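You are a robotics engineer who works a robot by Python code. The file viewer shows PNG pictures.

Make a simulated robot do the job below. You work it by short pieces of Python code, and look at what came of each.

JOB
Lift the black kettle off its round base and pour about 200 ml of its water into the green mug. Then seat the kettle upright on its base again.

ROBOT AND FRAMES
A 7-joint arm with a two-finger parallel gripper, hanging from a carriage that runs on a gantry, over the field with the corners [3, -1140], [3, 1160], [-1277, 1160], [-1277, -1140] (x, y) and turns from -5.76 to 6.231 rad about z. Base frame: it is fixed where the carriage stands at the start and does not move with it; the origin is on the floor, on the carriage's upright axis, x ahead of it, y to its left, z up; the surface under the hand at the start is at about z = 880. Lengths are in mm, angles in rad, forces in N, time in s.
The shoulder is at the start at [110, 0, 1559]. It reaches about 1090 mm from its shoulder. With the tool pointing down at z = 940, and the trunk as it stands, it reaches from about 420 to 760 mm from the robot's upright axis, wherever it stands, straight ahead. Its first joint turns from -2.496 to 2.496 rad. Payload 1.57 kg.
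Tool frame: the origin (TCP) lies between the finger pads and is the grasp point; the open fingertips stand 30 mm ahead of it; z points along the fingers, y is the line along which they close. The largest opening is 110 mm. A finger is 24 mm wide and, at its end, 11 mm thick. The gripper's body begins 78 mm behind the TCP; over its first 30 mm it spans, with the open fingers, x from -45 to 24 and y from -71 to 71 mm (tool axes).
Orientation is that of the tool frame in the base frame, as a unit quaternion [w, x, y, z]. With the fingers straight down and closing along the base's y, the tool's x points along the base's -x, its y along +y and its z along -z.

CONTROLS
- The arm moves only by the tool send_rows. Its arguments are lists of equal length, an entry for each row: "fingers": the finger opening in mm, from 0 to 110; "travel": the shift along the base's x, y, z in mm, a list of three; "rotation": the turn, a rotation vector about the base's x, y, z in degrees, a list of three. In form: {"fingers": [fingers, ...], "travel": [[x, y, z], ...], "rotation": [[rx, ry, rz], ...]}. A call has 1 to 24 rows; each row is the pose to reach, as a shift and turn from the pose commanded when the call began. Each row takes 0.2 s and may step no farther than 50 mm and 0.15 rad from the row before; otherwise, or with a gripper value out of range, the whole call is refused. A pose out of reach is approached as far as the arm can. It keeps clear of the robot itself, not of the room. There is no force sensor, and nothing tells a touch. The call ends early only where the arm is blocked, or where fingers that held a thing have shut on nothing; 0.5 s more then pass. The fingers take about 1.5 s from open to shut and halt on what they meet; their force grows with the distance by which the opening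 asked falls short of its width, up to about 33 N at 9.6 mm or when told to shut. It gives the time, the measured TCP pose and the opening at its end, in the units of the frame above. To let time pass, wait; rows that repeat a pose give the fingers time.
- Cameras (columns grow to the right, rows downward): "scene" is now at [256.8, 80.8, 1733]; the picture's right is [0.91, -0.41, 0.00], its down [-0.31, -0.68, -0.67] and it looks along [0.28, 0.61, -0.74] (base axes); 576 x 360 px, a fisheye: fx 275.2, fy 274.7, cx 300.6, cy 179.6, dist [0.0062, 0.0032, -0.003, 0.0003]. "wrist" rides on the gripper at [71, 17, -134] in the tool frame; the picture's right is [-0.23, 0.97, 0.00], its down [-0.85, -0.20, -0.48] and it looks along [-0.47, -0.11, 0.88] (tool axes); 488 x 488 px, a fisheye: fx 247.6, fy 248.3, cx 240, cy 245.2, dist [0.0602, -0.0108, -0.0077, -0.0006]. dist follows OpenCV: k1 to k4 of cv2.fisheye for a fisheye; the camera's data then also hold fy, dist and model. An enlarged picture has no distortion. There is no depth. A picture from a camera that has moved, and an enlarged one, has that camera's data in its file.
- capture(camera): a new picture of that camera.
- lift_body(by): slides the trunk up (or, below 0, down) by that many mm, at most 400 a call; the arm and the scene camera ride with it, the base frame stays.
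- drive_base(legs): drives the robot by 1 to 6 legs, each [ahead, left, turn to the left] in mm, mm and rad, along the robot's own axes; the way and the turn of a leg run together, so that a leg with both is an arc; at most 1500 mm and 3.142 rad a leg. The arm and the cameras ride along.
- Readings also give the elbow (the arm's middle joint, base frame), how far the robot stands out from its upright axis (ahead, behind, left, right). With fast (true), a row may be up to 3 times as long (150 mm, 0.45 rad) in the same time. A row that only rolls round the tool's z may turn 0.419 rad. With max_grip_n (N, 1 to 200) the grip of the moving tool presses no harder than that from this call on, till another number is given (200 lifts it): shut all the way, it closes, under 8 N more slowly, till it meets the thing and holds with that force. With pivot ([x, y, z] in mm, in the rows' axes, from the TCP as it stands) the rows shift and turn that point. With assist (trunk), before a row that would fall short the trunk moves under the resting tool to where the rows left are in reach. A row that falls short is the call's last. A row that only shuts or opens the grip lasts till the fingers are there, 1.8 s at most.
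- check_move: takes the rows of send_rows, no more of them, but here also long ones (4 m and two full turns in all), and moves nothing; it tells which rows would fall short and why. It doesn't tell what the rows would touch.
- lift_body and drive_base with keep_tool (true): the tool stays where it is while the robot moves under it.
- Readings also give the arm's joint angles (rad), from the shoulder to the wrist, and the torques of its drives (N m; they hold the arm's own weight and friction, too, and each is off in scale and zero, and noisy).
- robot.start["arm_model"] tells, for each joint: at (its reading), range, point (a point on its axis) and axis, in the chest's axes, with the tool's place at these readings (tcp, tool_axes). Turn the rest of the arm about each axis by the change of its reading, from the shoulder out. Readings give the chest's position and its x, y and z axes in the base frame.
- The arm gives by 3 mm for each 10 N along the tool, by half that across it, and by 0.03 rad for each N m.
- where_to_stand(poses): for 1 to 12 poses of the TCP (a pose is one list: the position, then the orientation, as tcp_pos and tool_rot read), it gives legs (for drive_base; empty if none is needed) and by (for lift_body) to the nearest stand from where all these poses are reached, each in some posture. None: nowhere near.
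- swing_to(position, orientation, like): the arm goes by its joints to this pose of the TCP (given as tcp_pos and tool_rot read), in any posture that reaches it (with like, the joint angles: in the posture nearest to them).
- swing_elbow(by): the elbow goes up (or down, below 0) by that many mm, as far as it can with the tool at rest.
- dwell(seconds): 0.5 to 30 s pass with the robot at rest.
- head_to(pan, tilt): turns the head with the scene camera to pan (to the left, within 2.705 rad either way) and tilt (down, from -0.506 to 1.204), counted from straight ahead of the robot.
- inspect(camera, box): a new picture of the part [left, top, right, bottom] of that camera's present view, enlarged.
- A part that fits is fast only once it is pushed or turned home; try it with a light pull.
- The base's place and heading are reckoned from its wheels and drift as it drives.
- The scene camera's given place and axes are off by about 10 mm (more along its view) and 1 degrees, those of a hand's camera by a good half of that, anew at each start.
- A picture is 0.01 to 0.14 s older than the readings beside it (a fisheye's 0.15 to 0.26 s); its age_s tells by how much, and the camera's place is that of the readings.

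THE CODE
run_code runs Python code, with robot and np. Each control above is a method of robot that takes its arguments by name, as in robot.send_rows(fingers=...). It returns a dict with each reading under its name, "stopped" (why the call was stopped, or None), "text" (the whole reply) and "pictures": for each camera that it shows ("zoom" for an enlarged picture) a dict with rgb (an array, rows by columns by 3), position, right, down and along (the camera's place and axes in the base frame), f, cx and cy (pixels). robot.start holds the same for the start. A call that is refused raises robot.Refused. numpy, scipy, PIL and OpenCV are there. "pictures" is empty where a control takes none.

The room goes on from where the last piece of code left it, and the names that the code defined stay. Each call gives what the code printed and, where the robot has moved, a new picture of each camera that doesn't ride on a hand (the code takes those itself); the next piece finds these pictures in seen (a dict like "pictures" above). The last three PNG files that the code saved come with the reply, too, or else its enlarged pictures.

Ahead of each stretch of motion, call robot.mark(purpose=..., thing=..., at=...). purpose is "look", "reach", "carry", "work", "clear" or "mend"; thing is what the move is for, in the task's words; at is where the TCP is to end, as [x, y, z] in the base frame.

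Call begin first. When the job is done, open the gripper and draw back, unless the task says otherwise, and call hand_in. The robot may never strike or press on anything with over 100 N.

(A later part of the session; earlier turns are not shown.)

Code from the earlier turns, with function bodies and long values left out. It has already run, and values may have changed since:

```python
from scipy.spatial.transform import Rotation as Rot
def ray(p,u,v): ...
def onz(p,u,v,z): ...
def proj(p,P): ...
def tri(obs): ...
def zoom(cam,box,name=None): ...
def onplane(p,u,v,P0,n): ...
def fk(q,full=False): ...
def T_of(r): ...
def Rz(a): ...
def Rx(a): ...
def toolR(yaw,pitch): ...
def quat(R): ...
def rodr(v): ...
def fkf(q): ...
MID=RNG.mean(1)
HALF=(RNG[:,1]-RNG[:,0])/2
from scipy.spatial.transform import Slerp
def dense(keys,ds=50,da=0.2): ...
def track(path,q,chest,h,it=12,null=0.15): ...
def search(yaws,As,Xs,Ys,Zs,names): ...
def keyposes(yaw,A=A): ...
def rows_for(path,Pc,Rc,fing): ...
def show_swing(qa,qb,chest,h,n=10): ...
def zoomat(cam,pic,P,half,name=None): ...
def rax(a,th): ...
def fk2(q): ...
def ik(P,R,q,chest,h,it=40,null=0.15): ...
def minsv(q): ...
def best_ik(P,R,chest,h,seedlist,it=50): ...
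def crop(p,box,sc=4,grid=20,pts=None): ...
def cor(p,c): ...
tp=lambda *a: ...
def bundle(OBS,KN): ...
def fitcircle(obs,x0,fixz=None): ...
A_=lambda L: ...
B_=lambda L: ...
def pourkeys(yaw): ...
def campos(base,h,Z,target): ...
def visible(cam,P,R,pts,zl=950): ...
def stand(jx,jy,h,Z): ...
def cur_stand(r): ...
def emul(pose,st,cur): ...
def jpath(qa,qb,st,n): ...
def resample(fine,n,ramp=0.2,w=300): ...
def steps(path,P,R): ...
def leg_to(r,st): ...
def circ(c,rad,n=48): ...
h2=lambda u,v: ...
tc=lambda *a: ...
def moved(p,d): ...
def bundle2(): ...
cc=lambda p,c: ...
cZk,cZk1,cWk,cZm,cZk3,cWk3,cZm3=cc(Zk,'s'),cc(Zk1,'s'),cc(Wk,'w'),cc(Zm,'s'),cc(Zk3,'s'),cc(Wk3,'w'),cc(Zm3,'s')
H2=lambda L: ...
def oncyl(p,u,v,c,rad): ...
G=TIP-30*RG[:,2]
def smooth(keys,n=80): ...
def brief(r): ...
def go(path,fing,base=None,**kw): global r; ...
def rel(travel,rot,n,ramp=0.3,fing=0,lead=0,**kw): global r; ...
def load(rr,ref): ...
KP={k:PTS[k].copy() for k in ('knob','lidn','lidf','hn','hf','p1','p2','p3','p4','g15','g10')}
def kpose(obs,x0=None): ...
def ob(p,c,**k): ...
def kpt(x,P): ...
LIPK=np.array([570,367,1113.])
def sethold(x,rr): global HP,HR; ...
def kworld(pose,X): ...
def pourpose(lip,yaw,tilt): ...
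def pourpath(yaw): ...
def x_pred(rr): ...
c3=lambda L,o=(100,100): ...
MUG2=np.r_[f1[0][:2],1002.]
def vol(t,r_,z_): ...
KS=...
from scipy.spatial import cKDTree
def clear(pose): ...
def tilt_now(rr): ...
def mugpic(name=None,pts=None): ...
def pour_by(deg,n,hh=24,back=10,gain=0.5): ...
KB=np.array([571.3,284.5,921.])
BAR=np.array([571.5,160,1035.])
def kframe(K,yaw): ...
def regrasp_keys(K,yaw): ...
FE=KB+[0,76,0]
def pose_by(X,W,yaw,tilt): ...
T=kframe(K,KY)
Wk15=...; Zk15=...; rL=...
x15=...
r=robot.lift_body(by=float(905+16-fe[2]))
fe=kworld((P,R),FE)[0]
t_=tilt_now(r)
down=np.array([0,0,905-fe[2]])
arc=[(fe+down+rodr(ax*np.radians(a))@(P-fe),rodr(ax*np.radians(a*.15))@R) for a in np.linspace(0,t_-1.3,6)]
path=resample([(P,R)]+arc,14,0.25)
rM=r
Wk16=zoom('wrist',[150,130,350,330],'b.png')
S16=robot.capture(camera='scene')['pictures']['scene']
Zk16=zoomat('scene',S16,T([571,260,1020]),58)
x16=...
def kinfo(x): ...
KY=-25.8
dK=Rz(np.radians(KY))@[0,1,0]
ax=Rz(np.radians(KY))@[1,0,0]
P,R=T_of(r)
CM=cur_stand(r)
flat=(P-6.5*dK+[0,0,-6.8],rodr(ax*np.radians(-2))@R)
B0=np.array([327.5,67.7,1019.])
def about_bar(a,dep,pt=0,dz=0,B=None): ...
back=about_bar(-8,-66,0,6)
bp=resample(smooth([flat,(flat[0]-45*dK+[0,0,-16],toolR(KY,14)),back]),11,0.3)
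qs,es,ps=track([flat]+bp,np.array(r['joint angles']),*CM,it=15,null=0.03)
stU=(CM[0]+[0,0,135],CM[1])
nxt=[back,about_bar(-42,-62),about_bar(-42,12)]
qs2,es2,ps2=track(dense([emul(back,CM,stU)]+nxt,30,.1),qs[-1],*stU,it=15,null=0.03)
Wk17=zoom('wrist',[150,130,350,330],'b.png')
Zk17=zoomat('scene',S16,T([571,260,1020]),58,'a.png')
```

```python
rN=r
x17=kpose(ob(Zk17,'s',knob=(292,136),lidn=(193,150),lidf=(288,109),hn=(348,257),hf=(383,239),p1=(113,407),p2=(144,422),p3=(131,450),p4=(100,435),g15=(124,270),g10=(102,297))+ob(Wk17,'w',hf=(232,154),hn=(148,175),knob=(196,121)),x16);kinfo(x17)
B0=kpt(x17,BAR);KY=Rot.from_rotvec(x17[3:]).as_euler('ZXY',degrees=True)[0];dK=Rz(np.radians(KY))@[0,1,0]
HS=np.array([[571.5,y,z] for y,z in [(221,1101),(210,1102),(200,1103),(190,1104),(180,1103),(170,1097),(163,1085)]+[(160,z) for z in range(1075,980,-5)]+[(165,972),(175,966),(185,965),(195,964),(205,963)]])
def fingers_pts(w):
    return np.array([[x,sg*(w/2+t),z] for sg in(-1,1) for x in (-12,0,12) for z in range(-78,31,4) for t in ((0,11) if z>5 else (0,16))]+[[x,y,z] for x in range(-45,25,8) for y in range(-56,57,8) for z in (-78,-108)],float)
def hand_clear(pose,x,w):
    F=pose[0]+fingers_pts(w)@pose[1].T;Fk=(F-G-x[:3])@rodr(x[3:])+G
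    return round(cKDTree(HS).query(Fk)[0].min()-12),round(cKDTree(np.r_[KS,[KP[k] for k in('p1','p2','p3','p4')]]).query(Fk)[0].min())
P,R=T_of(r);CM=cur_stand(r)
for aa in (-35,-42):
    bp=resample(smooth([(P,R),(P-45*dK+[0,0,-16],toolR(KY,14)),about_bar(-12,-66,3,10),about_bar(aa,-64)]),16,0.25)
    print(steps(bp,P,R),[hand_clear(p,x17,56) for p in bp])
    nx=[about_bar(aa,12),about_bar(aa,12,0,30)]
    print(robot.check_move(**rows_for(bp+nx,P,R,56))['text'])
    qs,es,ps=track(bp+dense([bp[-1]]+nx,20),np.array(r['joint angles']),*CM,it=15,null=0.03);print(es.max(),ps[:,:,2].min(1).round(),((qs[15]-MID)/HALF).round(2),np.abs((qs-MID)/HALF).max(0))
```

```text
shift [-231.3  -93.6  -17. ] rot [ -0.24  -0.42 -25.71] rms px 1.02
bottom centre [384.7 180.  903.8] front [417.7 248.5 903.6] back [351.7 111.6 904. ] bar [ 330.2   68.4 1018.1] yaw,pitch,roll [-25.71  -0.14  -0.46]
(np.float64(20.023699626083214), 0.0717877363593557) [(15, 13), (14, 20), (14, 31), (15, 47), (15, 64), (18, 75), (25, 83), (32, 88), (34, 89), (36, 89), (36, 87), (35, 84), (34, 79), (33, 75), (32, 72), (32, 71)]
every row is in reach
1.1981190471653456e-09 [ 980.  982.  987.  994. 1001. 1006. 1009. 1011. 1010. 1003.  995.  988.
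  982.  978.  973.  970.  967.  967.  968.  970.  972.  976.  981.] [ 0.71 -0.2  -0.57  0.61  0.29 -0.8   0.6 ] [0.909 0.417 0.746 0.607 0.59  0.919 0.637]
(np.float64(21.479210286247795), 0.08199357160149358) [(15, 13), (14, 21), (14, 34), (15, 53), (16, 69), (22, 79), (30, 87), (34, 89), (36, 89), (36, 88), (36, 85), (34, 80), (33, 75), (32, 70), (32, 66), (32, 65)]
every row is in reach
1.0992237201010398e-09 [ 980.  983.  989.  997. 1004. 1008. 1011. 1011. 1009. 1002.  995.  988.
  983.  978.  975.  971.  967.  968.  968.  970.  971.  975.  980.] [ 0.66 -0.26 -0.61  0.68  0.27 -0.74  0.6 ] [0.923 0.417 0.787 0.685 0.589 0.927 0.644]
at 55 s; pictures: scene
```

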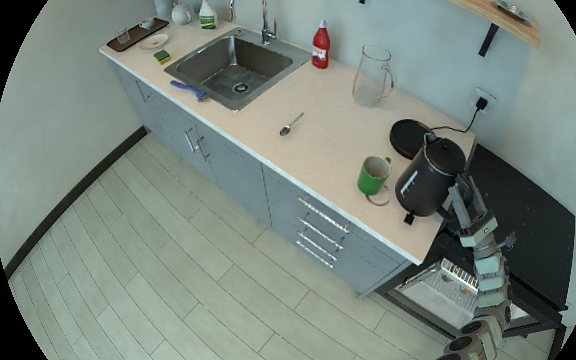

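```python
aa=-40;th=np.radians(-90-aa)
bp=resample(smooth([(P,R),(P-45*dK+[0,0,-16],toolR(KY,14)),about_bar(-12,-66,3,10),about_bar(aa,-66)]),16,0.25)
SO=(B0*[1,1,0]+Rz(th)@(CM[0]-B0*[1,1,0]),CM[1]+th);print(SO)
RN=toolR(-90,0);HR=RN.T.copy();HP=RN.T@(G-(BAR+12*RN[:,2]))
qs,es,ps=track(bp+dense([bp[-1],about_bar(aa,12),about_bar(aa,12,0,30)],20),np.array(r['joint angles']),*CM,it=15,null=0.03);qq=qs[-1]
for yaw in (-25,-10,0):
    pk=[pourpose(MUG2+[0,-10,h_],yaw,t) for t,h_ in ((56,36),(75,22),(95,22))]
    for dxy in ((0,0),(-60,80)):
        st=(SO[0]+[*dxy,150],SO[1]);start=emul(about_bar(-90,12,0,30),SO,st)
        q2,e2,p2=track(dense([start]+pk,30,.15),qq,*st,it=15,null=0.03)
        ck=robot.check_move(**rows_for(bp+[about_bar(aa,12)]+[emul(p,st,CM) for p in pk],P,R,56))['text']
        print(yaw,dxy,start[0].round(),pk[1][0].round(),np.abs((q2-MID)/HALF).max(0).round(2),round(e2.max(),1),round(min(minsv(q) for q in q2),2),campos(st[0],st[1],st[0][2],MUG2).round(),ck[:60])
go(bp,56);rO=r;print(bp[-1][0])
```

```text
(array([-152.384,  587.312, 1354.2  ]), np.float64(-0.07870999226142317))
-25 (0, 0) [ 341.   63. 1198.] [ 269.  193. 1204.] [0.62 0.39 0.49 1.   0.43 0.64 0.65] 15.1 0.22 [ 126.  510. 1754.] would fall short: row 20 (row 20: joint 4 at its end (1 is a
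-25 (-60, 80) [ 281.  143. 1198.] [ 269.  193. 1204.] [0.6  0.23 0.49 0.86 0.39 0.62 0.65] 0.0 0.28 [  64.  588. 1754.] every row is in reach
-10 (0, 0) [ 341.   63. 1198.] [ 302.  186. 1204.] [0.62 0.29 0.49 0.91 0.47 0.73 0.65] 0.0 0.31 [ 126.  510. 1754.] every row is in reach
-10 (-60, 80) [ 281.  143. 1198.] [ 302.  186. 1204.] [0.61 0.12 0.49 0.73 0.43 0.66 0.65] 0.0 0.28 [  64.  588. 1754.] every row is in reach
0 (0, 0) [ 341.   63. 1198.] [ 324.  187. 1204.] [0.62 0.2  0.49 0.82 0.5  0.77 0.65] 0.0 0.31 [ 126.  510. 1754.] every row is in reach
0 (-60, 80) [ 281.  143. 1198.] [ 324.  187. 1204.] [0.62 0.18 0.49 0.62 0.46 0.72 0.65] 0.0 0.23 [  64.  588. 1754.] every row is in reach
t 58.2 tcp [ 268.4   42.4 1018.2] yaw/pitch/roll [-65.66  -0.     0.  ] w 56.0 stopped None
  u [ 0.63 -0.21 -0.32  0.67  0.37 -0.66  0.65] tau [-0.54, 8.09, -2.58, 5.35, 2.13, 0.55, -0.4] chest [-377.5, 32.2, 1354.1] [-377.4, 36.7, 0.792]
[ 270.015   41.272 1018.106]
at 58 s; pictures: scene
```

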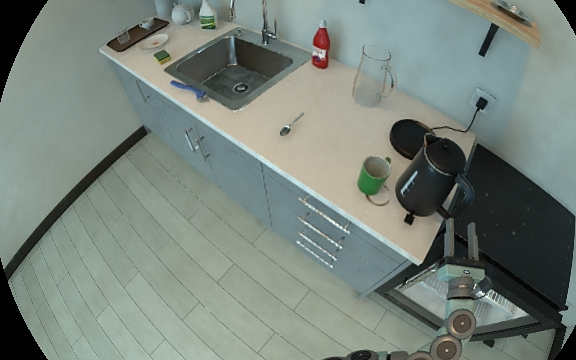

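```python
CO=cur_stand(r);pts=fk2(r['joint angles'])[2]
for f in (0,.5,1):
    st=(B0*[1,1,0]+Rz(th*f)@(CO[0]-B0*[1,1,0]),CO[1]+th*f);pw=(Rz(st[1])@pts.T).T+st[0];print(pw[7:].round().tolist())
lg=leg_to(r,st);print(lg)
r=robot.drive_base(legs=[lg]);brief(r)
c,h=cur_stand(r);hp=c[:2]+219*np.array([np.cos(h),np.sin(h)]);az=np.arctan2(240-hp[1],350-hp[0])-h
r=robot.head_to(pan=float(az),tilt=1.1);rP=r;print(az)
S18=robot.capture(camera='scene')['pictures']['scene'];W18=robot.capture(camera='wrist')['pictures']['wrist']
Zk18=zoomat('scene',S18,kpt(x17,[571,250,1020]),60);Wk18=zoom('wrist',[100,120,330,350])
mdl=[kpt(x17,X) for X in list(HS)+list(KP.values())+[LIPK]]
crop(Zk18,(0,0,576,576),2,40,proj(cor(Zk18,'s'),mdl)).save('a.png');crop(Wk18,(0,0,488,488),2,40,proj(cor(Wk18,'w'),mdl)).save('b.png')
```

```text
[[-235.0, 132.0, 982.0], [-185.0, 106.0, 950.0], [-136.0, 64.0, 944.0], [-98.0, 16.0, 968.0], [-64.0, -28.0, 989.0], [-8.0, -54.0, 1007.0], [56.0, -54.0, 1018.0], [111.0, -29.0, 1018.0]]
[[-155.0, 365.0, 982.0], [-121.0, 320.0, 950.0], [-95.0, 261.0, 944.0], [-81.0, 202.0, 968.0], [-68.0, 148.0, 989.0], [-28.0, 100.0, 1007.0], [30.0, 73.0, 1018.0], [90.0, 73.0, 1018.0]]
[[16.0, 542.0, 982.0], [27.0, 487.0, 950.0], [27.0, 423.0, 944.0], [14.0, 363.0, 968.0], [3.0, 309.0, 989.0], [19.0, 249.0, 1007.0], [60.0, 200.0, 1018.0], [114.0, 174.0, 1018.0]]
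[418.24055539522385, 455.4712216538631, -0.8726646259971648]
t 61.6 tcp [ 256.4   86.9 1017.8] yaw/pitch/roll [-116.89   -0.02   -0.08] w 56.0 stopped None
  u [ 0.63 -0.21 -0.32  0.67  0.37 -0.66  0.65] tau [-0.64, 8.45, -2.68, 4.81, 2.04, 0.49, -0.35] chest [-156.9, 583.7, 1354.3] [-156.5, 583.0, -0.098]
-0.7417825689842298
at 63 s; pictures: scene, a.png, b.png
```

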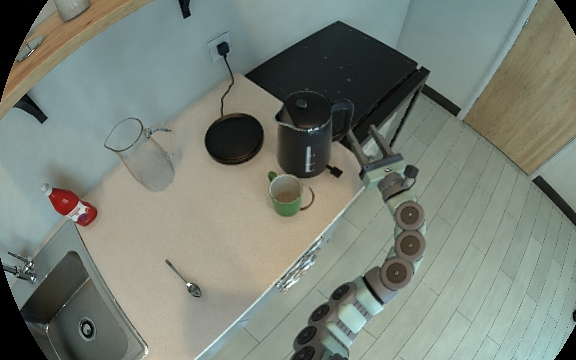

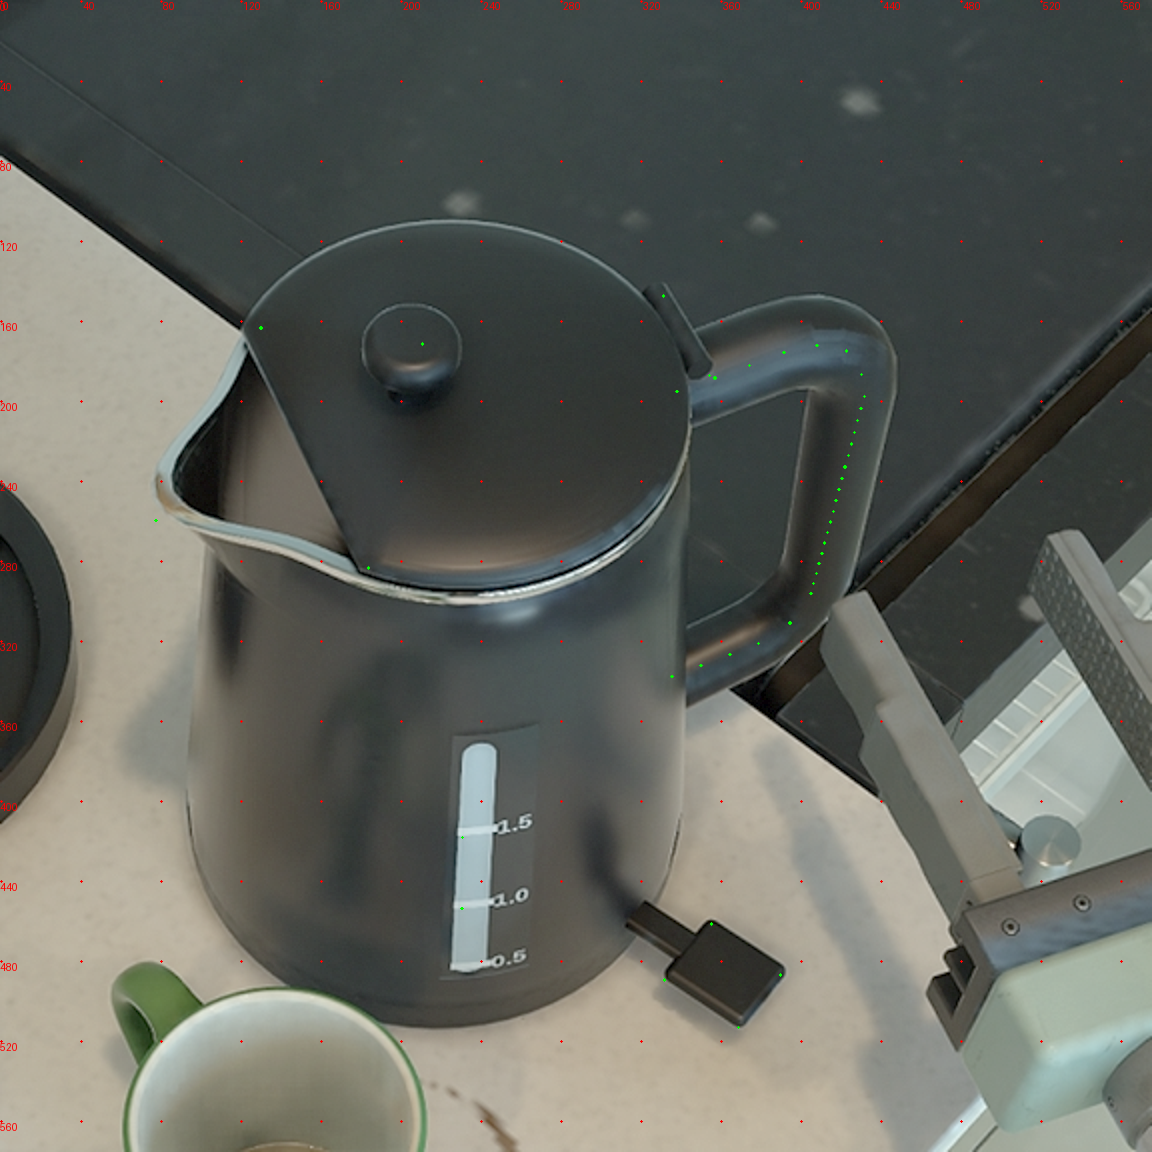

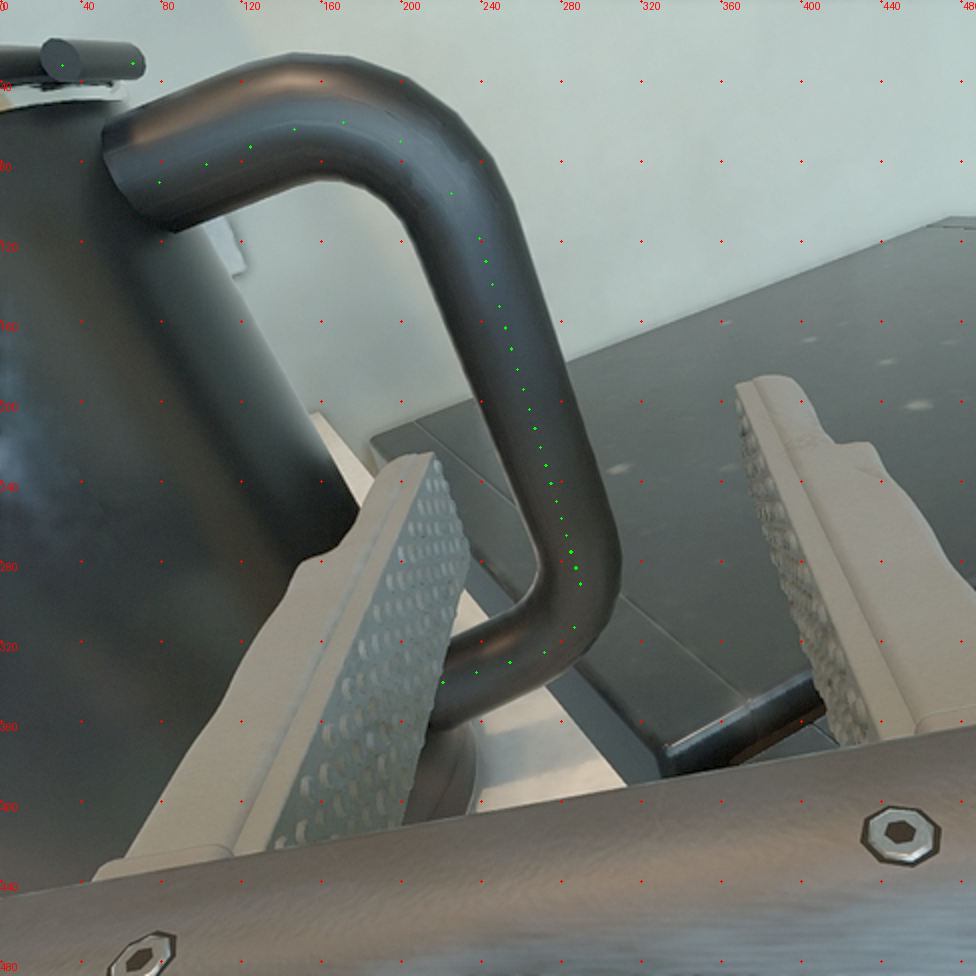

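```python
x18=kpose(ob(Zk18,'s',knob=h2(412,340),lidn=h2(360,571),lidf=h2(246,331),hn=h2(703,371),hf=h2(654,287),p1=h2(666,972),p2=h2(711,921),p3=h2(783,968),p4=h2(740,1020),g15=h2(458,832),g10=h2(454,905))+ob(Wk18,'w',hn=h2(61,59),hf=h2(131,61)),x17);kinfo(x18)
cWk18=cor(Wk18,'w');tK=rodr(x18[3:])[:,0]
def tok(x,Pw): return (np.array(Pw)-G-x[:3])@rodr(x[3:])+G
for uv in [(425,268),(468,380),(503,468),(533,545),(518,222),(560,345),(592,445),(618,535)]:
    Pw=onplane(cWk18,*h2(*uv),kpt(x18,BAR),tK);print(uv,tok(x18,Pw).round(1),((Pw-T_of(r)[0])@T_of(r)[1]).round(1))
def inK(p,x):
    q=dict(cor(p,'s'));Rk=rodr(x[3:]);q['position']=tok(x,q['position'])
    for k in('right','down','along'): q[k]=Rk.T@q[k]
    return q
print('lip',tri([(cZk,*A_([(432,64)])[0]),(cZk1,*B_([(47,432)])[0]),(cZk3,*h2(262,219)),(inK(Zk16,x16),*h2(376,178)),(inK(Zk18,x18),*h2(158,495)),(inK(Zk15,x15),*h2(360,244))]))
Zm18=zoomat('scene',S18,MUG2-[0,0,30],22);cZm18=cor(Zm18,'s')
crop(Zm18,(100,100,476,476),3,20,proj(cZm18,circ(MUG2,40))).save('a.png')
Zb18=zoomat('scene',S18,[575,287,920],36);cZb18=cor(Zb18,'s')
crop(Zb18,(0,0,576,576),2,40,proj(cZb18,circ([575,286.7,927.3],90))).save('b.png')
```

```text
shift [-228.6  -93.6  -15.8] rot [ -0.82  -0.04 -25.4 ] rms px 1.41
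bottom centre [385.5 178.9 903.8] front [418.1 247.6 902.8] back [352.9 110.3 904.9] bar [ 332.5   68.  1019.5] yaw,pitch,roll [-25.4   -0.79  -0.22]
(425, 268) [ 571.5  172.8 1070.1] [ 36.9 -30.3  76. ]
(468, 380) [ 571.5  171.7 1043.3] [ 10.1 -28.7  76.2]
(503, 468) [ 571.5  170.3 1019.7] [-13.5 -27.   76.4]
(533, 545) [571.5 169.2 996.9] [-36.3 -25.5  76.5]
(518, 222) [ 571.5  150.2 1074.4] [41.5 -7.8 76.5]
(560, 345) [ 571.5  148.5 1046.1] [13.2 -5.7 76.8]
(592, 445) [ 571.5  147.5 1020.1] [-12.7  -4.2  76.9]
(618, 535) [571.5 147.2 994.2] [-38.7  -3.5  77.1]
lip (array([ 566.541,  363.577, 1120.913]), [0.6156075833100659, 1.8049033728761346, 0.5534631286702416, 0.8356965317197046, 2.883228765960902, 0.5235085623103407])
at 63 s; pictures: a.png, b.png
```

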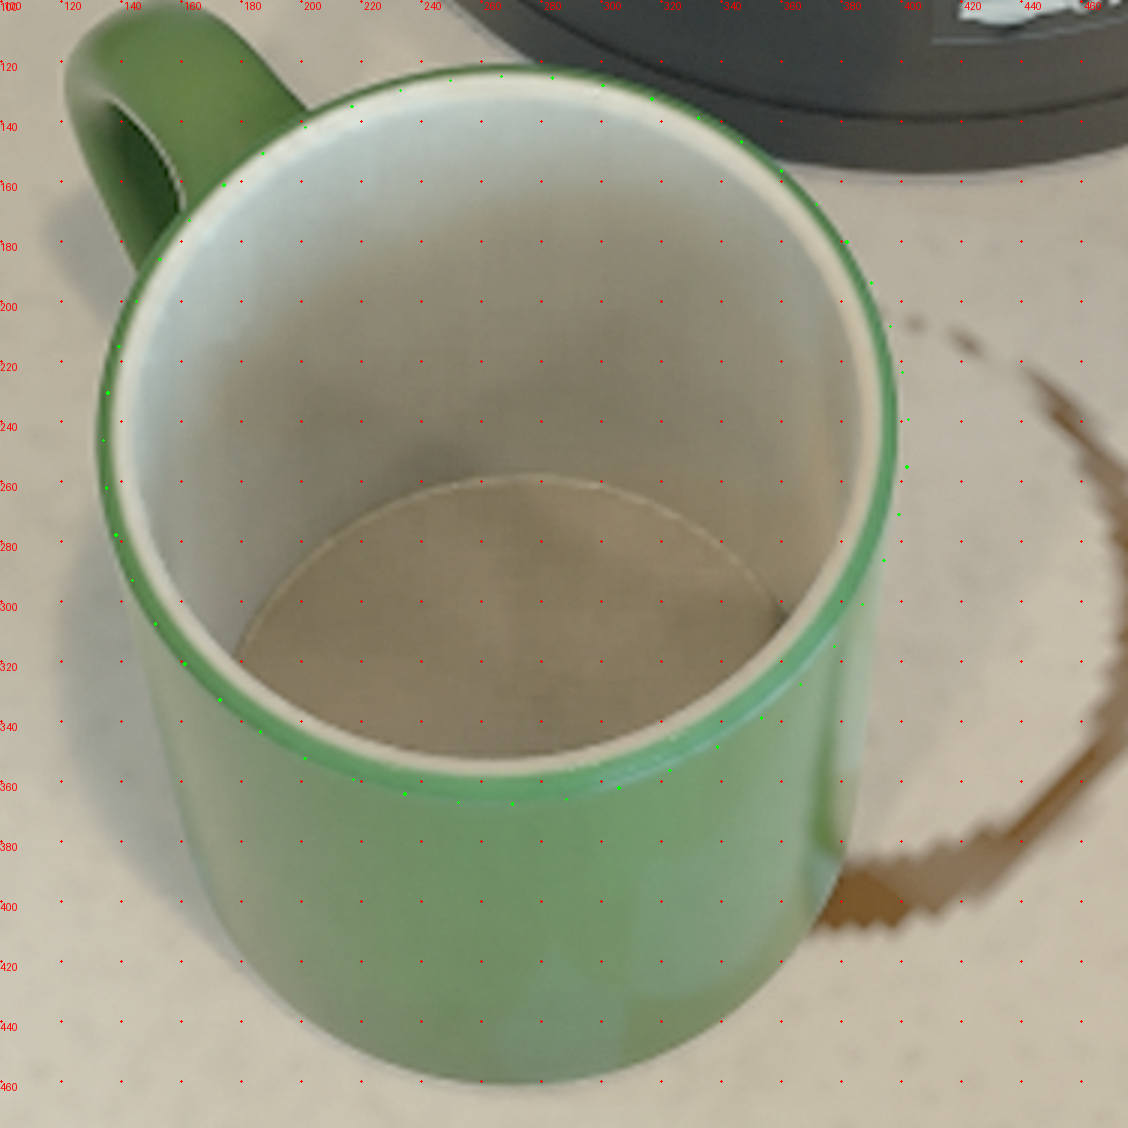

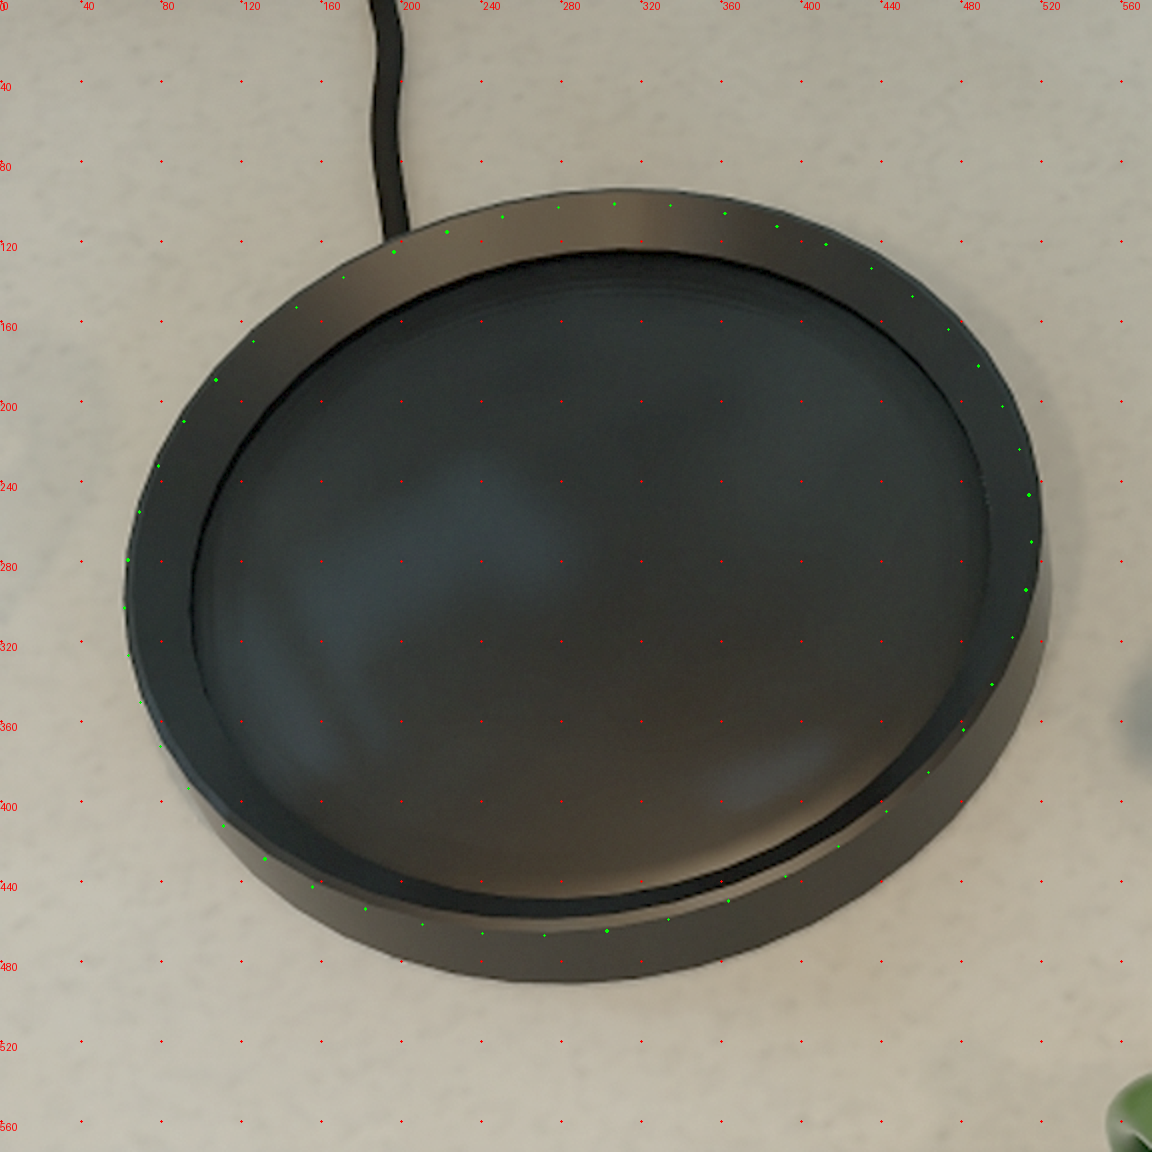

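```python
LIPK=np.array([567.7,364,1119.5])
P,R=T_of(r);B1=P+R@[1,-16.5,76.5];KY=-25.0
RG2=Rz(np.radians(KY))@Rx(np.radians(-3.5))@RN;G2=B1+14*RG2[:,2]
path=resample(smooth([(P,R),(B1-40*RG2[:,2],RG2),(G2,RG2)]),10,0.3)
print([hand_clear(p,x18,50) for p in path])
robot.mark(purpose='mend',thing='black kettle (grip anew through its handle)',at=[float(x) for x in G2])
go(path,[56,56,56,56,52,50,48,48,48,48]);rQ=r;print(G2)
Wk19=zoom('wrist',[100,120,330,350]);crop(Wk19,(0,0,488,488),2,40).save('b.png')
Zk19=zoomat('scene',S18,kpt(x17,[571,250,1020]),60,'a.png')
```

```text
[(33, 43), (29, 38), (21, 31), (15, 24), (11, 19), (10, 15), (10, 13), (11, 14), (12, 15), (12, 16)]
t 65.5 tcp [ 344.6   60.5 1020.5] yaw/pitch/roll [-114.77    0.11    3.54] w 47.4 stopped None
  u [ 0.56 -0.1  -0.34  0.54  0.34 -0.56  0.62] tau [-1.22, 10.98, -3.52, 5.48, 1.76, 0.63, -0.3] chest [-156.7, 584.2, 1354.3] [-156.4, 583.3, -0.098]
[ 345.      61.671 1018.584]
at 65 s; pictures: scene, b.png, a.png
```

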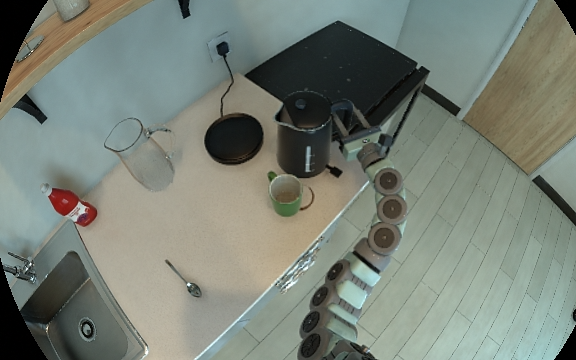

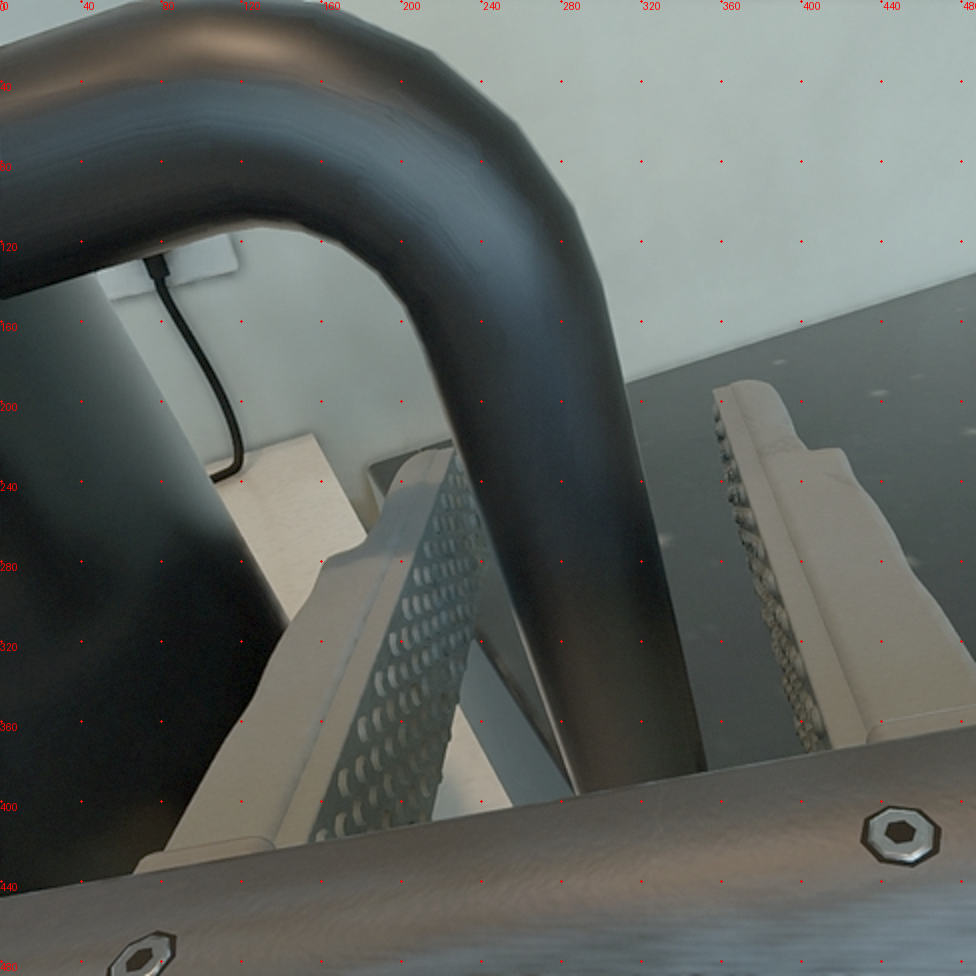

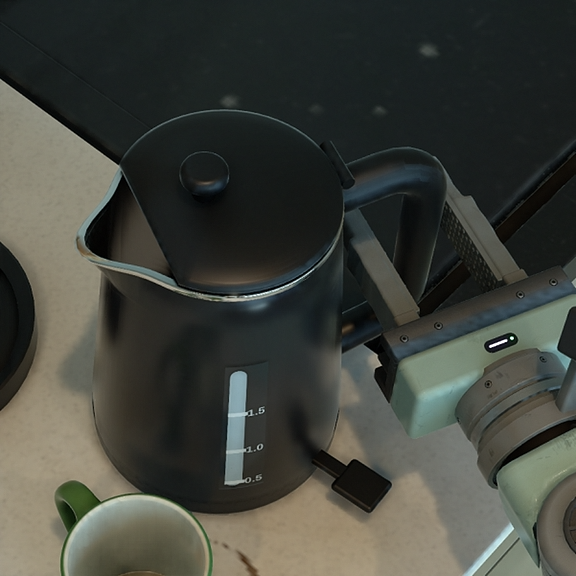

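```python
P,R=T_of(r);cW=cor(Wk19,'w')
ee=np.array([((onplane(cW,*h2(*uv),P-14*R[:,2],R[:,2])-P)@R) for uv in [(510,590),(576,793),(668,570),(707,770)]]);print(ee.round(1))
if abs(ee[:,1].mean())<3:
    rel([0,0,0],[0,0,0],1,fing=0);rR=r
    ax=Rz(np.radians(KY))@[1,0,0]
    robot.mark(purpose='carry',thing='black kettle',at=[310,190,1205])
    rel([0,0,28],5*ax,8,lead=1);rS=r
    Wk20=zoom('wrist',[100,120,330,350]);crop(Wk20,(0,0,488,488),2,40).save('b.png')
    Zk20=zoomat('scene',S18,kpt(x17,[571,250,1040]),60);crop(Zk20,(0,0,576,576),2,40).save('a.png')
```

```text
[[  2.2 -12.2 -14. ]
 [-38.7 -12.4 -14. ]
 [  0.3  10.9 -14. ]
 [-38.7   9.8 -14. ]]
t 66.4 tcp [ 344.9   60.9 1020.5] yaw/pitch/roll [-114.67    0.05    3.64] w 22.8 stopped None
  u [ 0.56 -0.1  -0.34  0.54  0.34 -0.56  0.62] tau [-0.34, 11.49, -2.7, 5.87, 1.6, 1.2, -0.26] chest [-155.3, 584.9, 1354.8] [-156.4, 583.3, -0.098]
t 68.7 tcp [ 345.    63.1 1047.5] yaw/pitch/roll [-114.99   -0.2    -1.28] w 28.3 stopped None
  u [ 0.56 -0.1  -0.39  0.6   0.31 -0.59  0.67] tau [-0.63, 28.5, -12.62, 23.03, 5.48, 5.23, 0.9] chest [-156.3, 584.8, 1354.5] [-156.4, 583.3, -0.098]
at 69 s; pictures: scene, b.png, a.png
```

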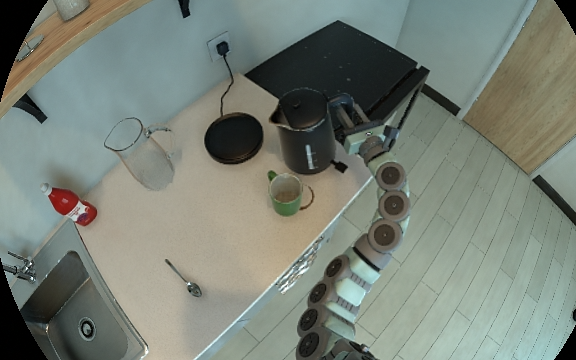

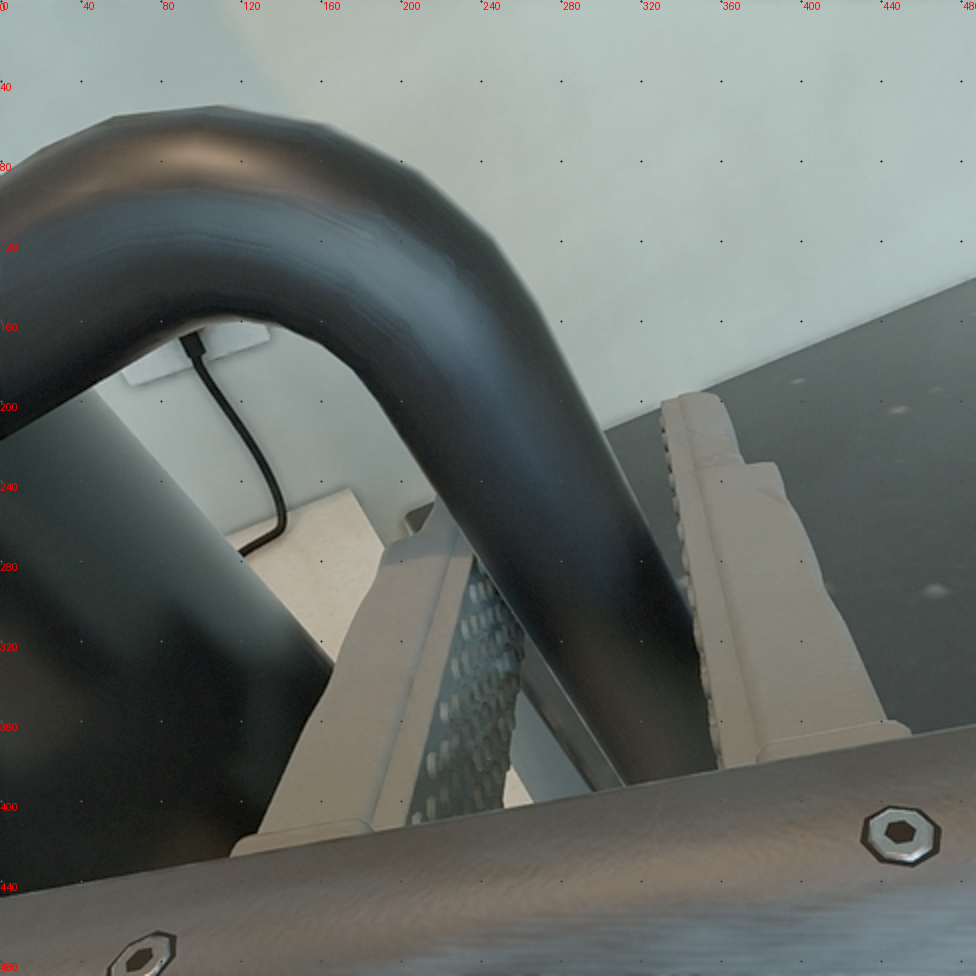

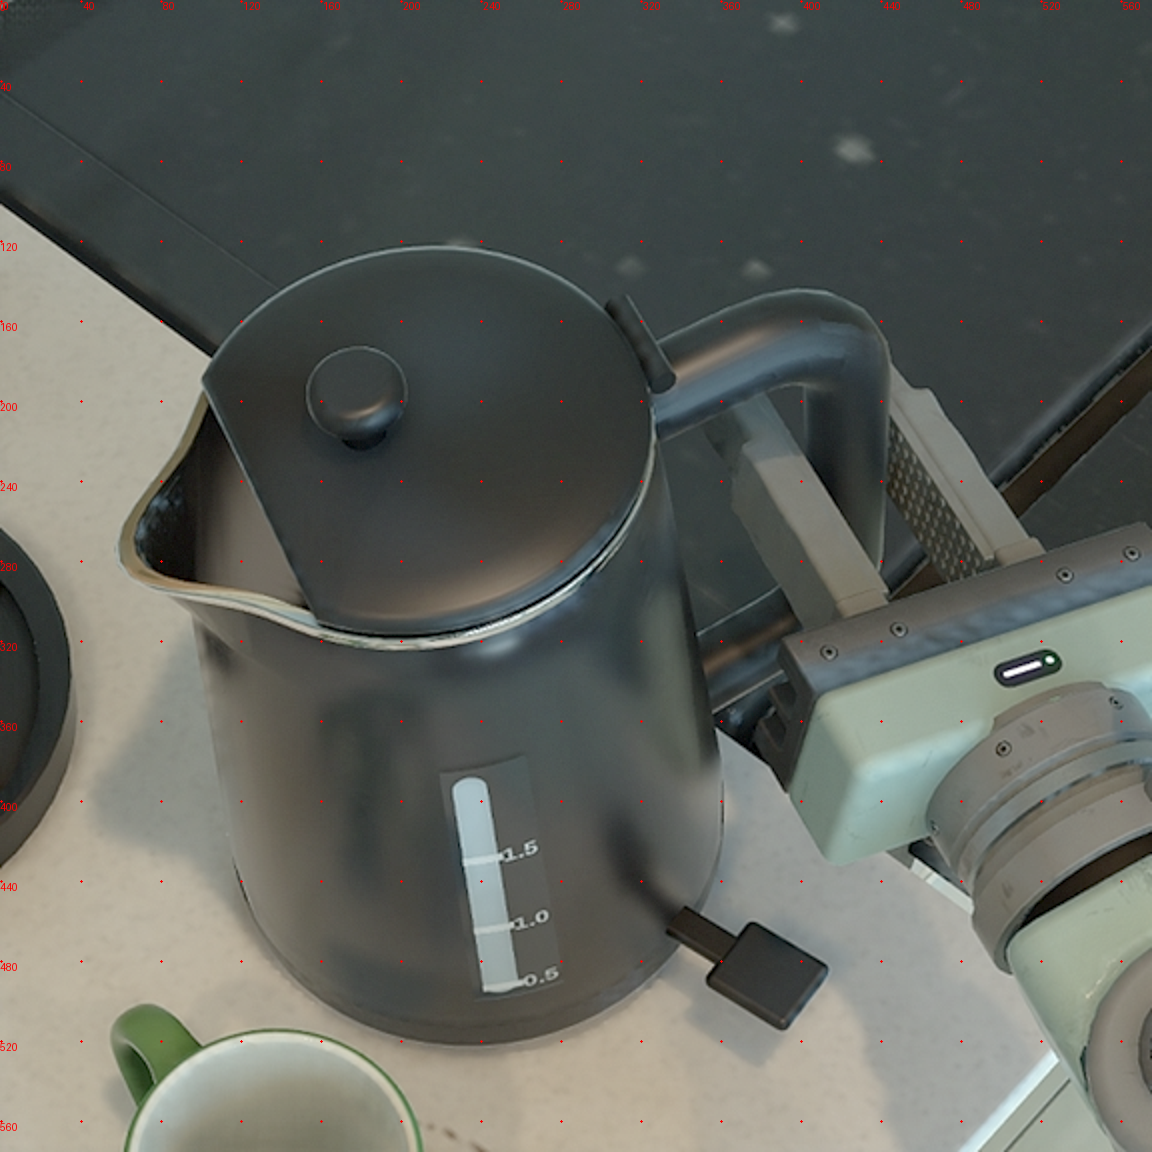

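```python
rel([0,0,50],1*ax,9);rT=r
Wk21=zoom('wrist',[100,120,330,350]);crop(Wk21,(0,0,488,488),2,40).save('b.png')
Zk21=zoomat('scene',S18,kpt(x17,[571,250,1080]),64);crop(Zk21,(0,0,576,576),2,40).save('a.png')
```

```text
t 71.0 tcp [ 345.    62.4 1096.6] yaw/pitch/roll [-114.91    0.08   -2.26] w 29.4 stopped None
  u [ 0.55 -0.07 -0.39  0.66  0.28 -0.62  0.73] tau [-0.89, 29.93, -12.05, 23.53, 5.32, 6.9, 1.01] chest [-156.3, 584.7, 1354.7] [-156.4, 583.3, -0.098]
at 71 s; pictures: scene, b.png, a.png
```

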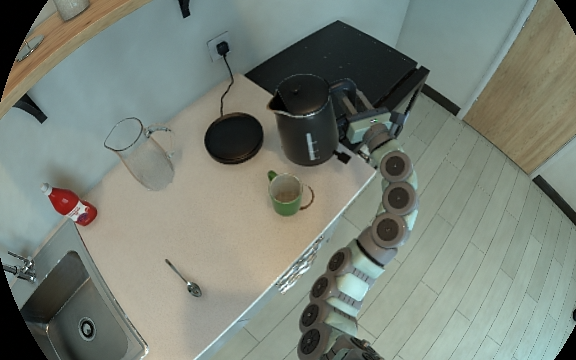

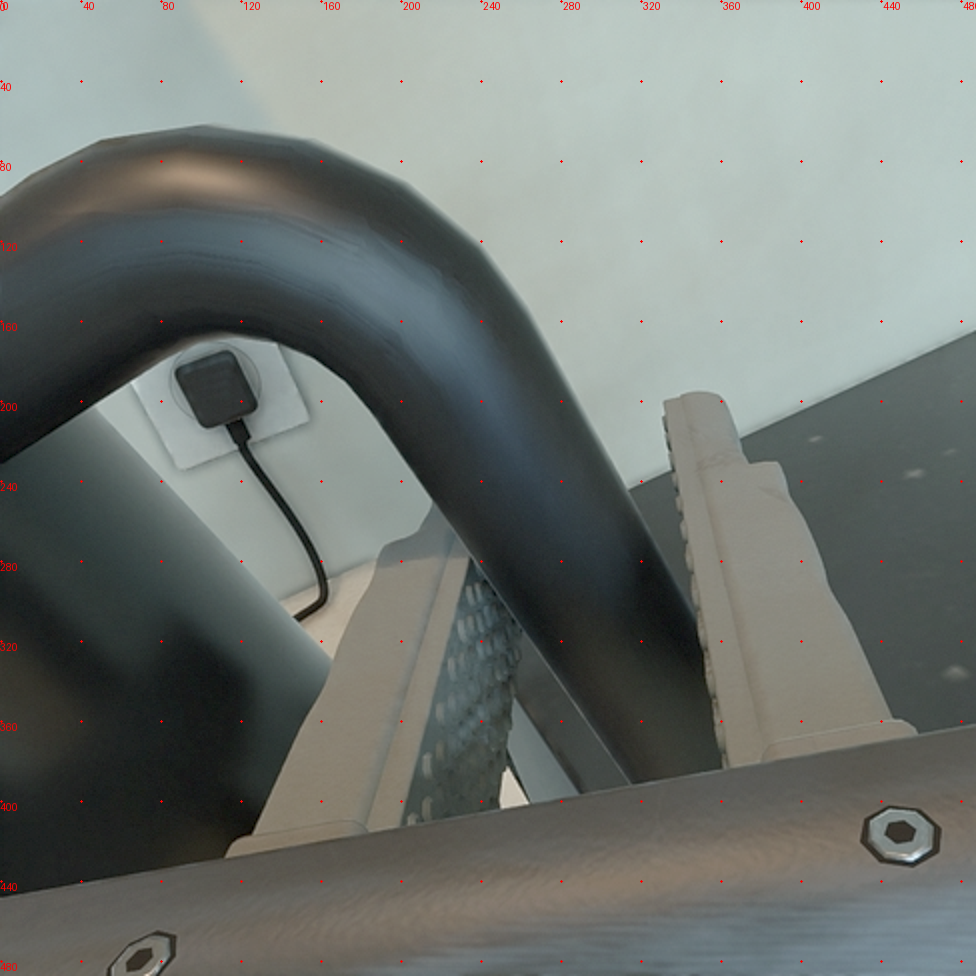

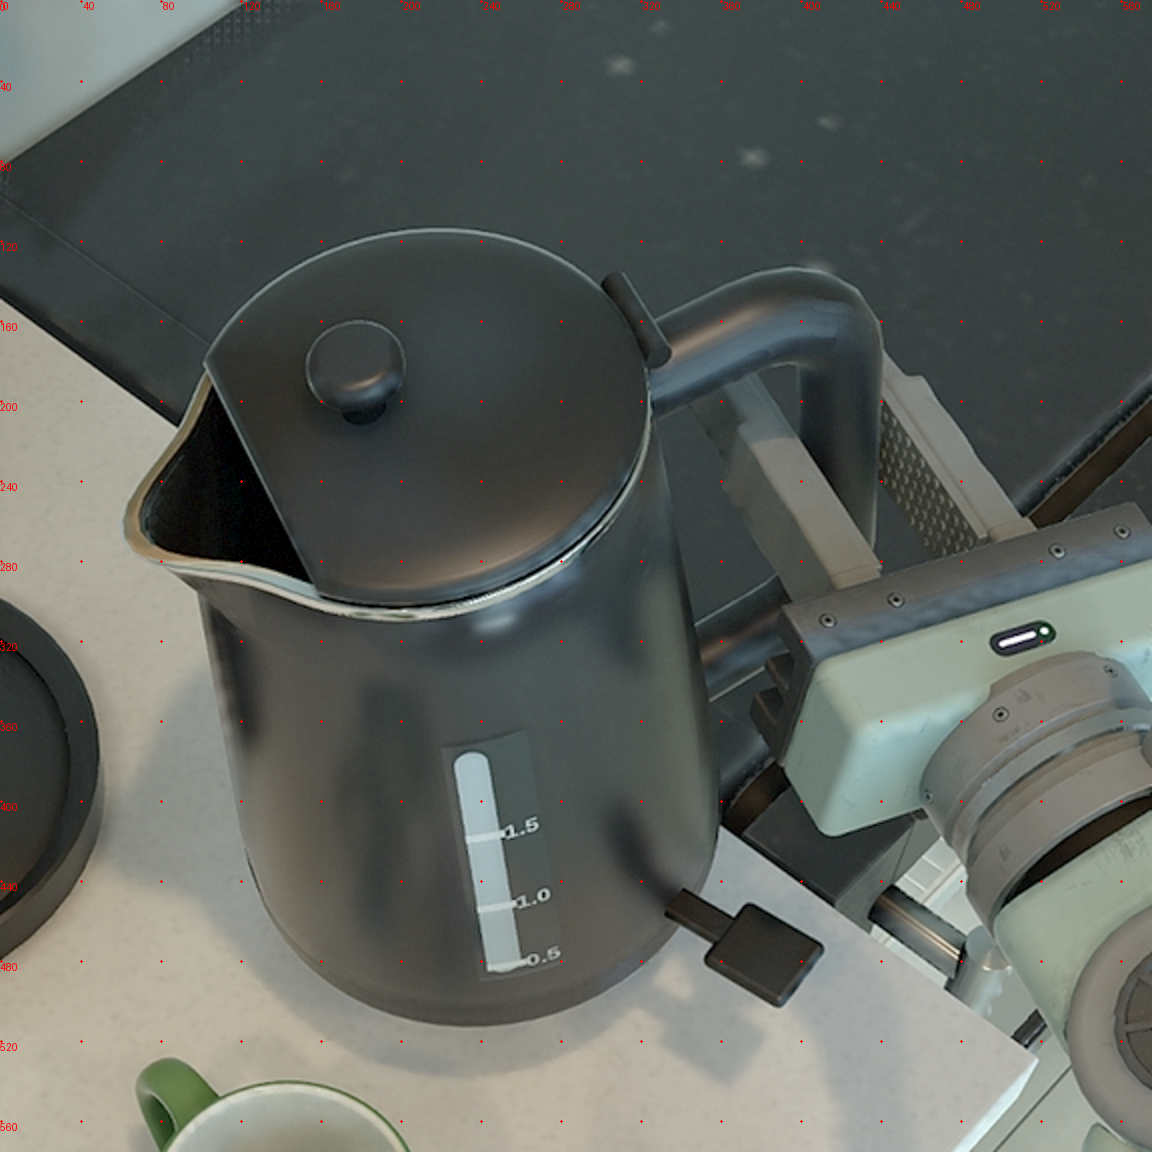

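```python
x21=kpose(ob(Zk21,'s',knob=h2(355,359),lidn=h2(320,594),lidf=h2(205,362),hn=h2(660,357),hf=h2(611,275),p1=h2(705,957),p2=h2(747,903),p3=h2(822,948),p4=h2(781,1002),g15=h2(466,840),g10=h2(478,909)),x18);kinfo(x21)
sethold(x18,rQ);HOLDF=(HR.copy(),HP.copy()+[-2,0,0])
sethold(x21,rT);HOLDW=(HR.copy(),HP.copy())
print('alpha',np.degrees(Rot.from_matrix(HOLDW[0]@HOLDF[0].T).as_rotvec()))
f1=fitcircle([(cZm18,c3([(515,62),(660,87),(790,172),(875,295),(898,420),(870,570),(790,690),(660,775),(490,802),(330,765),(200,680),(115,545),(96,430),(130,290),(220,165),(360,87)]))],[310,323,1002,40],1002.1);print(f1)
MUG2=np.r_[f1[0][:2],1002.]
YAW=-5;DD=Rz(np.radians(YAW))@[0,1,0]
CT=cur_stand(r);PT_,RT=T_of(r)
HR,HP=HOLDF
stP=(CT[0]+[-45,95,150],CT[1]);start=emul((PT_,RT),CT,stP)
A1=pourpose(MUG2+10*DD+[0,0,95],YAW,46)
fut=[pourpose(MUG2-10*DD+[0,0,h_],YAW,t) for t,h_ in ((62,30),(75,22),(90,22))]
print(start[0],A1[0],[f[0].round() for f in fut])
path=resample(smooth([start,A1]),14,0.3)
for HR,HP in (HOLDF,HOLDW): print(np.array([clear(p) for p in path]).T.round())
print(robot.check_move(**rows_for([emul(p,stP,CT) for p in path+fut],PT_,RT,0))['text'])
q2,e2,p2=track(path+dense([A1]+fut,20,.1),np.array(r['joint angles']),*stP,it=15,null=0.03);print(np.abs((q2-MID)/HALF).max(0).round(2),e2.max(),min(minsv(q) for q in q2))
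print(p2[-1].round().tolist(),S18['position']+[-45,95,150])
```

```text
shift [-227.5  -81.4   59.8] rot [ -9.24   0.99 -24.55] rms px 1.23
bottom centre [377.  167.7 966.9] front [408.3 235.9 954.8] back [345.6  99.5 979. ] bar [ 331.6   73.3 1099.3] yaw,pitch,roll [-24.68  -9.17  -1.  ]
alpha [  0.935   0.795 -14.185]
(array([ 312.1,  325.4, 1002. ,   40.4]), np.float64(0.4))
[ 300.   157.4 1246.6] [ 313.243  133.125 1188.133] [array([ 314.,  146., 1175.]), array([ 318.,  182., 1201.]), array([ 322.,  233., 1229.])]
[[135. 130. 119.  99.  76.  55.  34.  19.  27.  36.  41.  44.  45.  45.]
 [228. 224. 215. 196. 173. 151. 131. 113.  96.  80.  69.  62.  57.  56.]]
[[100.  92.  79.  61.  42.  27.  33.  41.  46.  49.  49.  47.  43.  41.]
 [197. 189. 176. 158. 139. 121. 104.  89.  77.  66.  58.  54.  51.  51.]]
every row is in reach
[0.58 0.14 0.38 0.66 0.48 0.67 0.73] 3.26540580689313e-13 0.2651718845704375
[[-92.0, 669.0, 1590.0], [-92.0, 669.0, 1505.0], [-90.0, 663.0, 1440.0], [-87.0, 650.0, 1376.0], [-83.0, 632.0, 1314.0], [-77.0, 613.0, 1252.0], [-70.0, 595.0, 1189.0], [-58.0, 552.0, 1142.0], [-43.0, 494.0, 1119.0], [-27.0, 431.0, 1126.0], [-15.0, 376.0, 1160.0], [-5.0, 327.0, 1191.0], [33.0, 282.0, 1218.0], [90.0, 253.0, 1232.0], [150.0, 248.0, 1231.0]] [  64.7  605.5 1741.9]
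at 71 s; pictures: scene
```

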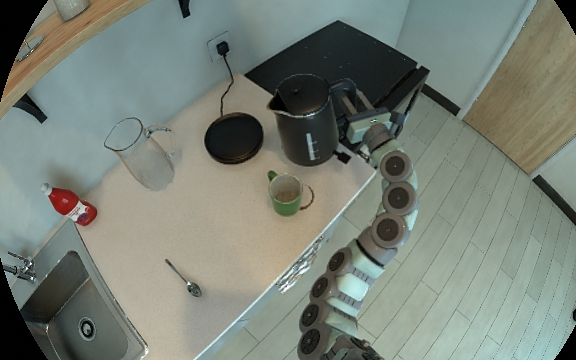

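```python
robot.mark(purpose='carry',thing='black kettle',at=[float(x) for x in A1[0]])
r=robot.lift_body(by=140);brief(r)
c,h=cur_stand(r);lg=leg_to(r,(c+[-45,75,0],h));lg[2]=0.0
r=robot.drive_base(legs=[lg]);brief(r);rU=r
P,R=T_of(r)
mid=((P+A1[0])/2+[0,0,16],Slerp([0,1],Rot.from_matrix([R,A1[1]]))(0.55).as_matrix())
path=resample(smooth([(P,R),mid,A1]),16,0.3)
cl=[]
for HR,HP in (HOLDW,HOLDF): cl.append(np.array([clear(p) for p in path]).min(0))
print(cl)
if np.min(cl)>22 and r['gripper_width']<33:
    robot.mark(purpose='work',thing='pour water from the black kettle into the green mug',at=[float(x) for x in fut[1][0]])
    go(path,0);rV=r
Wk22=zoom('wrist',[100,120,330,350],'b.png')
S22=robot.capture(camera='scene')['pictures']['scene']
Zk22=zoomat('scene',S22,kworld(T_of(r),[571,280,1060])[0],58)
crop(Zk22,(0,0,576,576),2,40,proj(cor(Zk22,'s'),kworld(T_of(r),[LIPK]+list(KP.values())))).save('a.png')
```

```text
t 73.3 tcp [ 345.2   62.  1236.6] yaw/pitch/roll [-114.91   -0.11   -2.38] w 29.5 stopped None
  u [ 0.54 -0.07 -0.38  0.67  0.28 -0.62  0.73] tau [-0.87, 29.42, -12.3, 23.53, 5.09, 7.1, 1.08] chest [-156.4, 585.5, 1493.5] [-156.4, 583.3, -0.098]
t 74.7 tcp [ 302.8  136.1 1237.4] yaw/pitch/roll [-115.15   -0.1    -2.3 ] w 30.7 stopped None
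  u [ 0.54 -0.07 -0.38  0.67  0.28 -0.62  0.74] tau [-0.85, 29.82, -11.35, 23.34, 5.2, 6.86, 1.04] chest [-199.6, 658.3, 1494.3] [-198.4, 657.8, -0.097]
[array([41.434, 50.511]), array([36.742, 56.173])]
t 78.9 tcp [ 311.   134.3 1188. ] yaw/pitch/roll [-94.52  -0.44  48.79] w 23.2 stopped None
  u [ 0.59  0.09 -0.23  0.36  0.44 -0.7   0.34] tau [-1.17, 31.48, -11.48, 22.28, 5.8, 3.69, 0.29] chest [-199.9, 658.8, 1494.3] [-198.6, 658.2, -0.097]
at 79 s; pictures: scene, b.png, a.png
```

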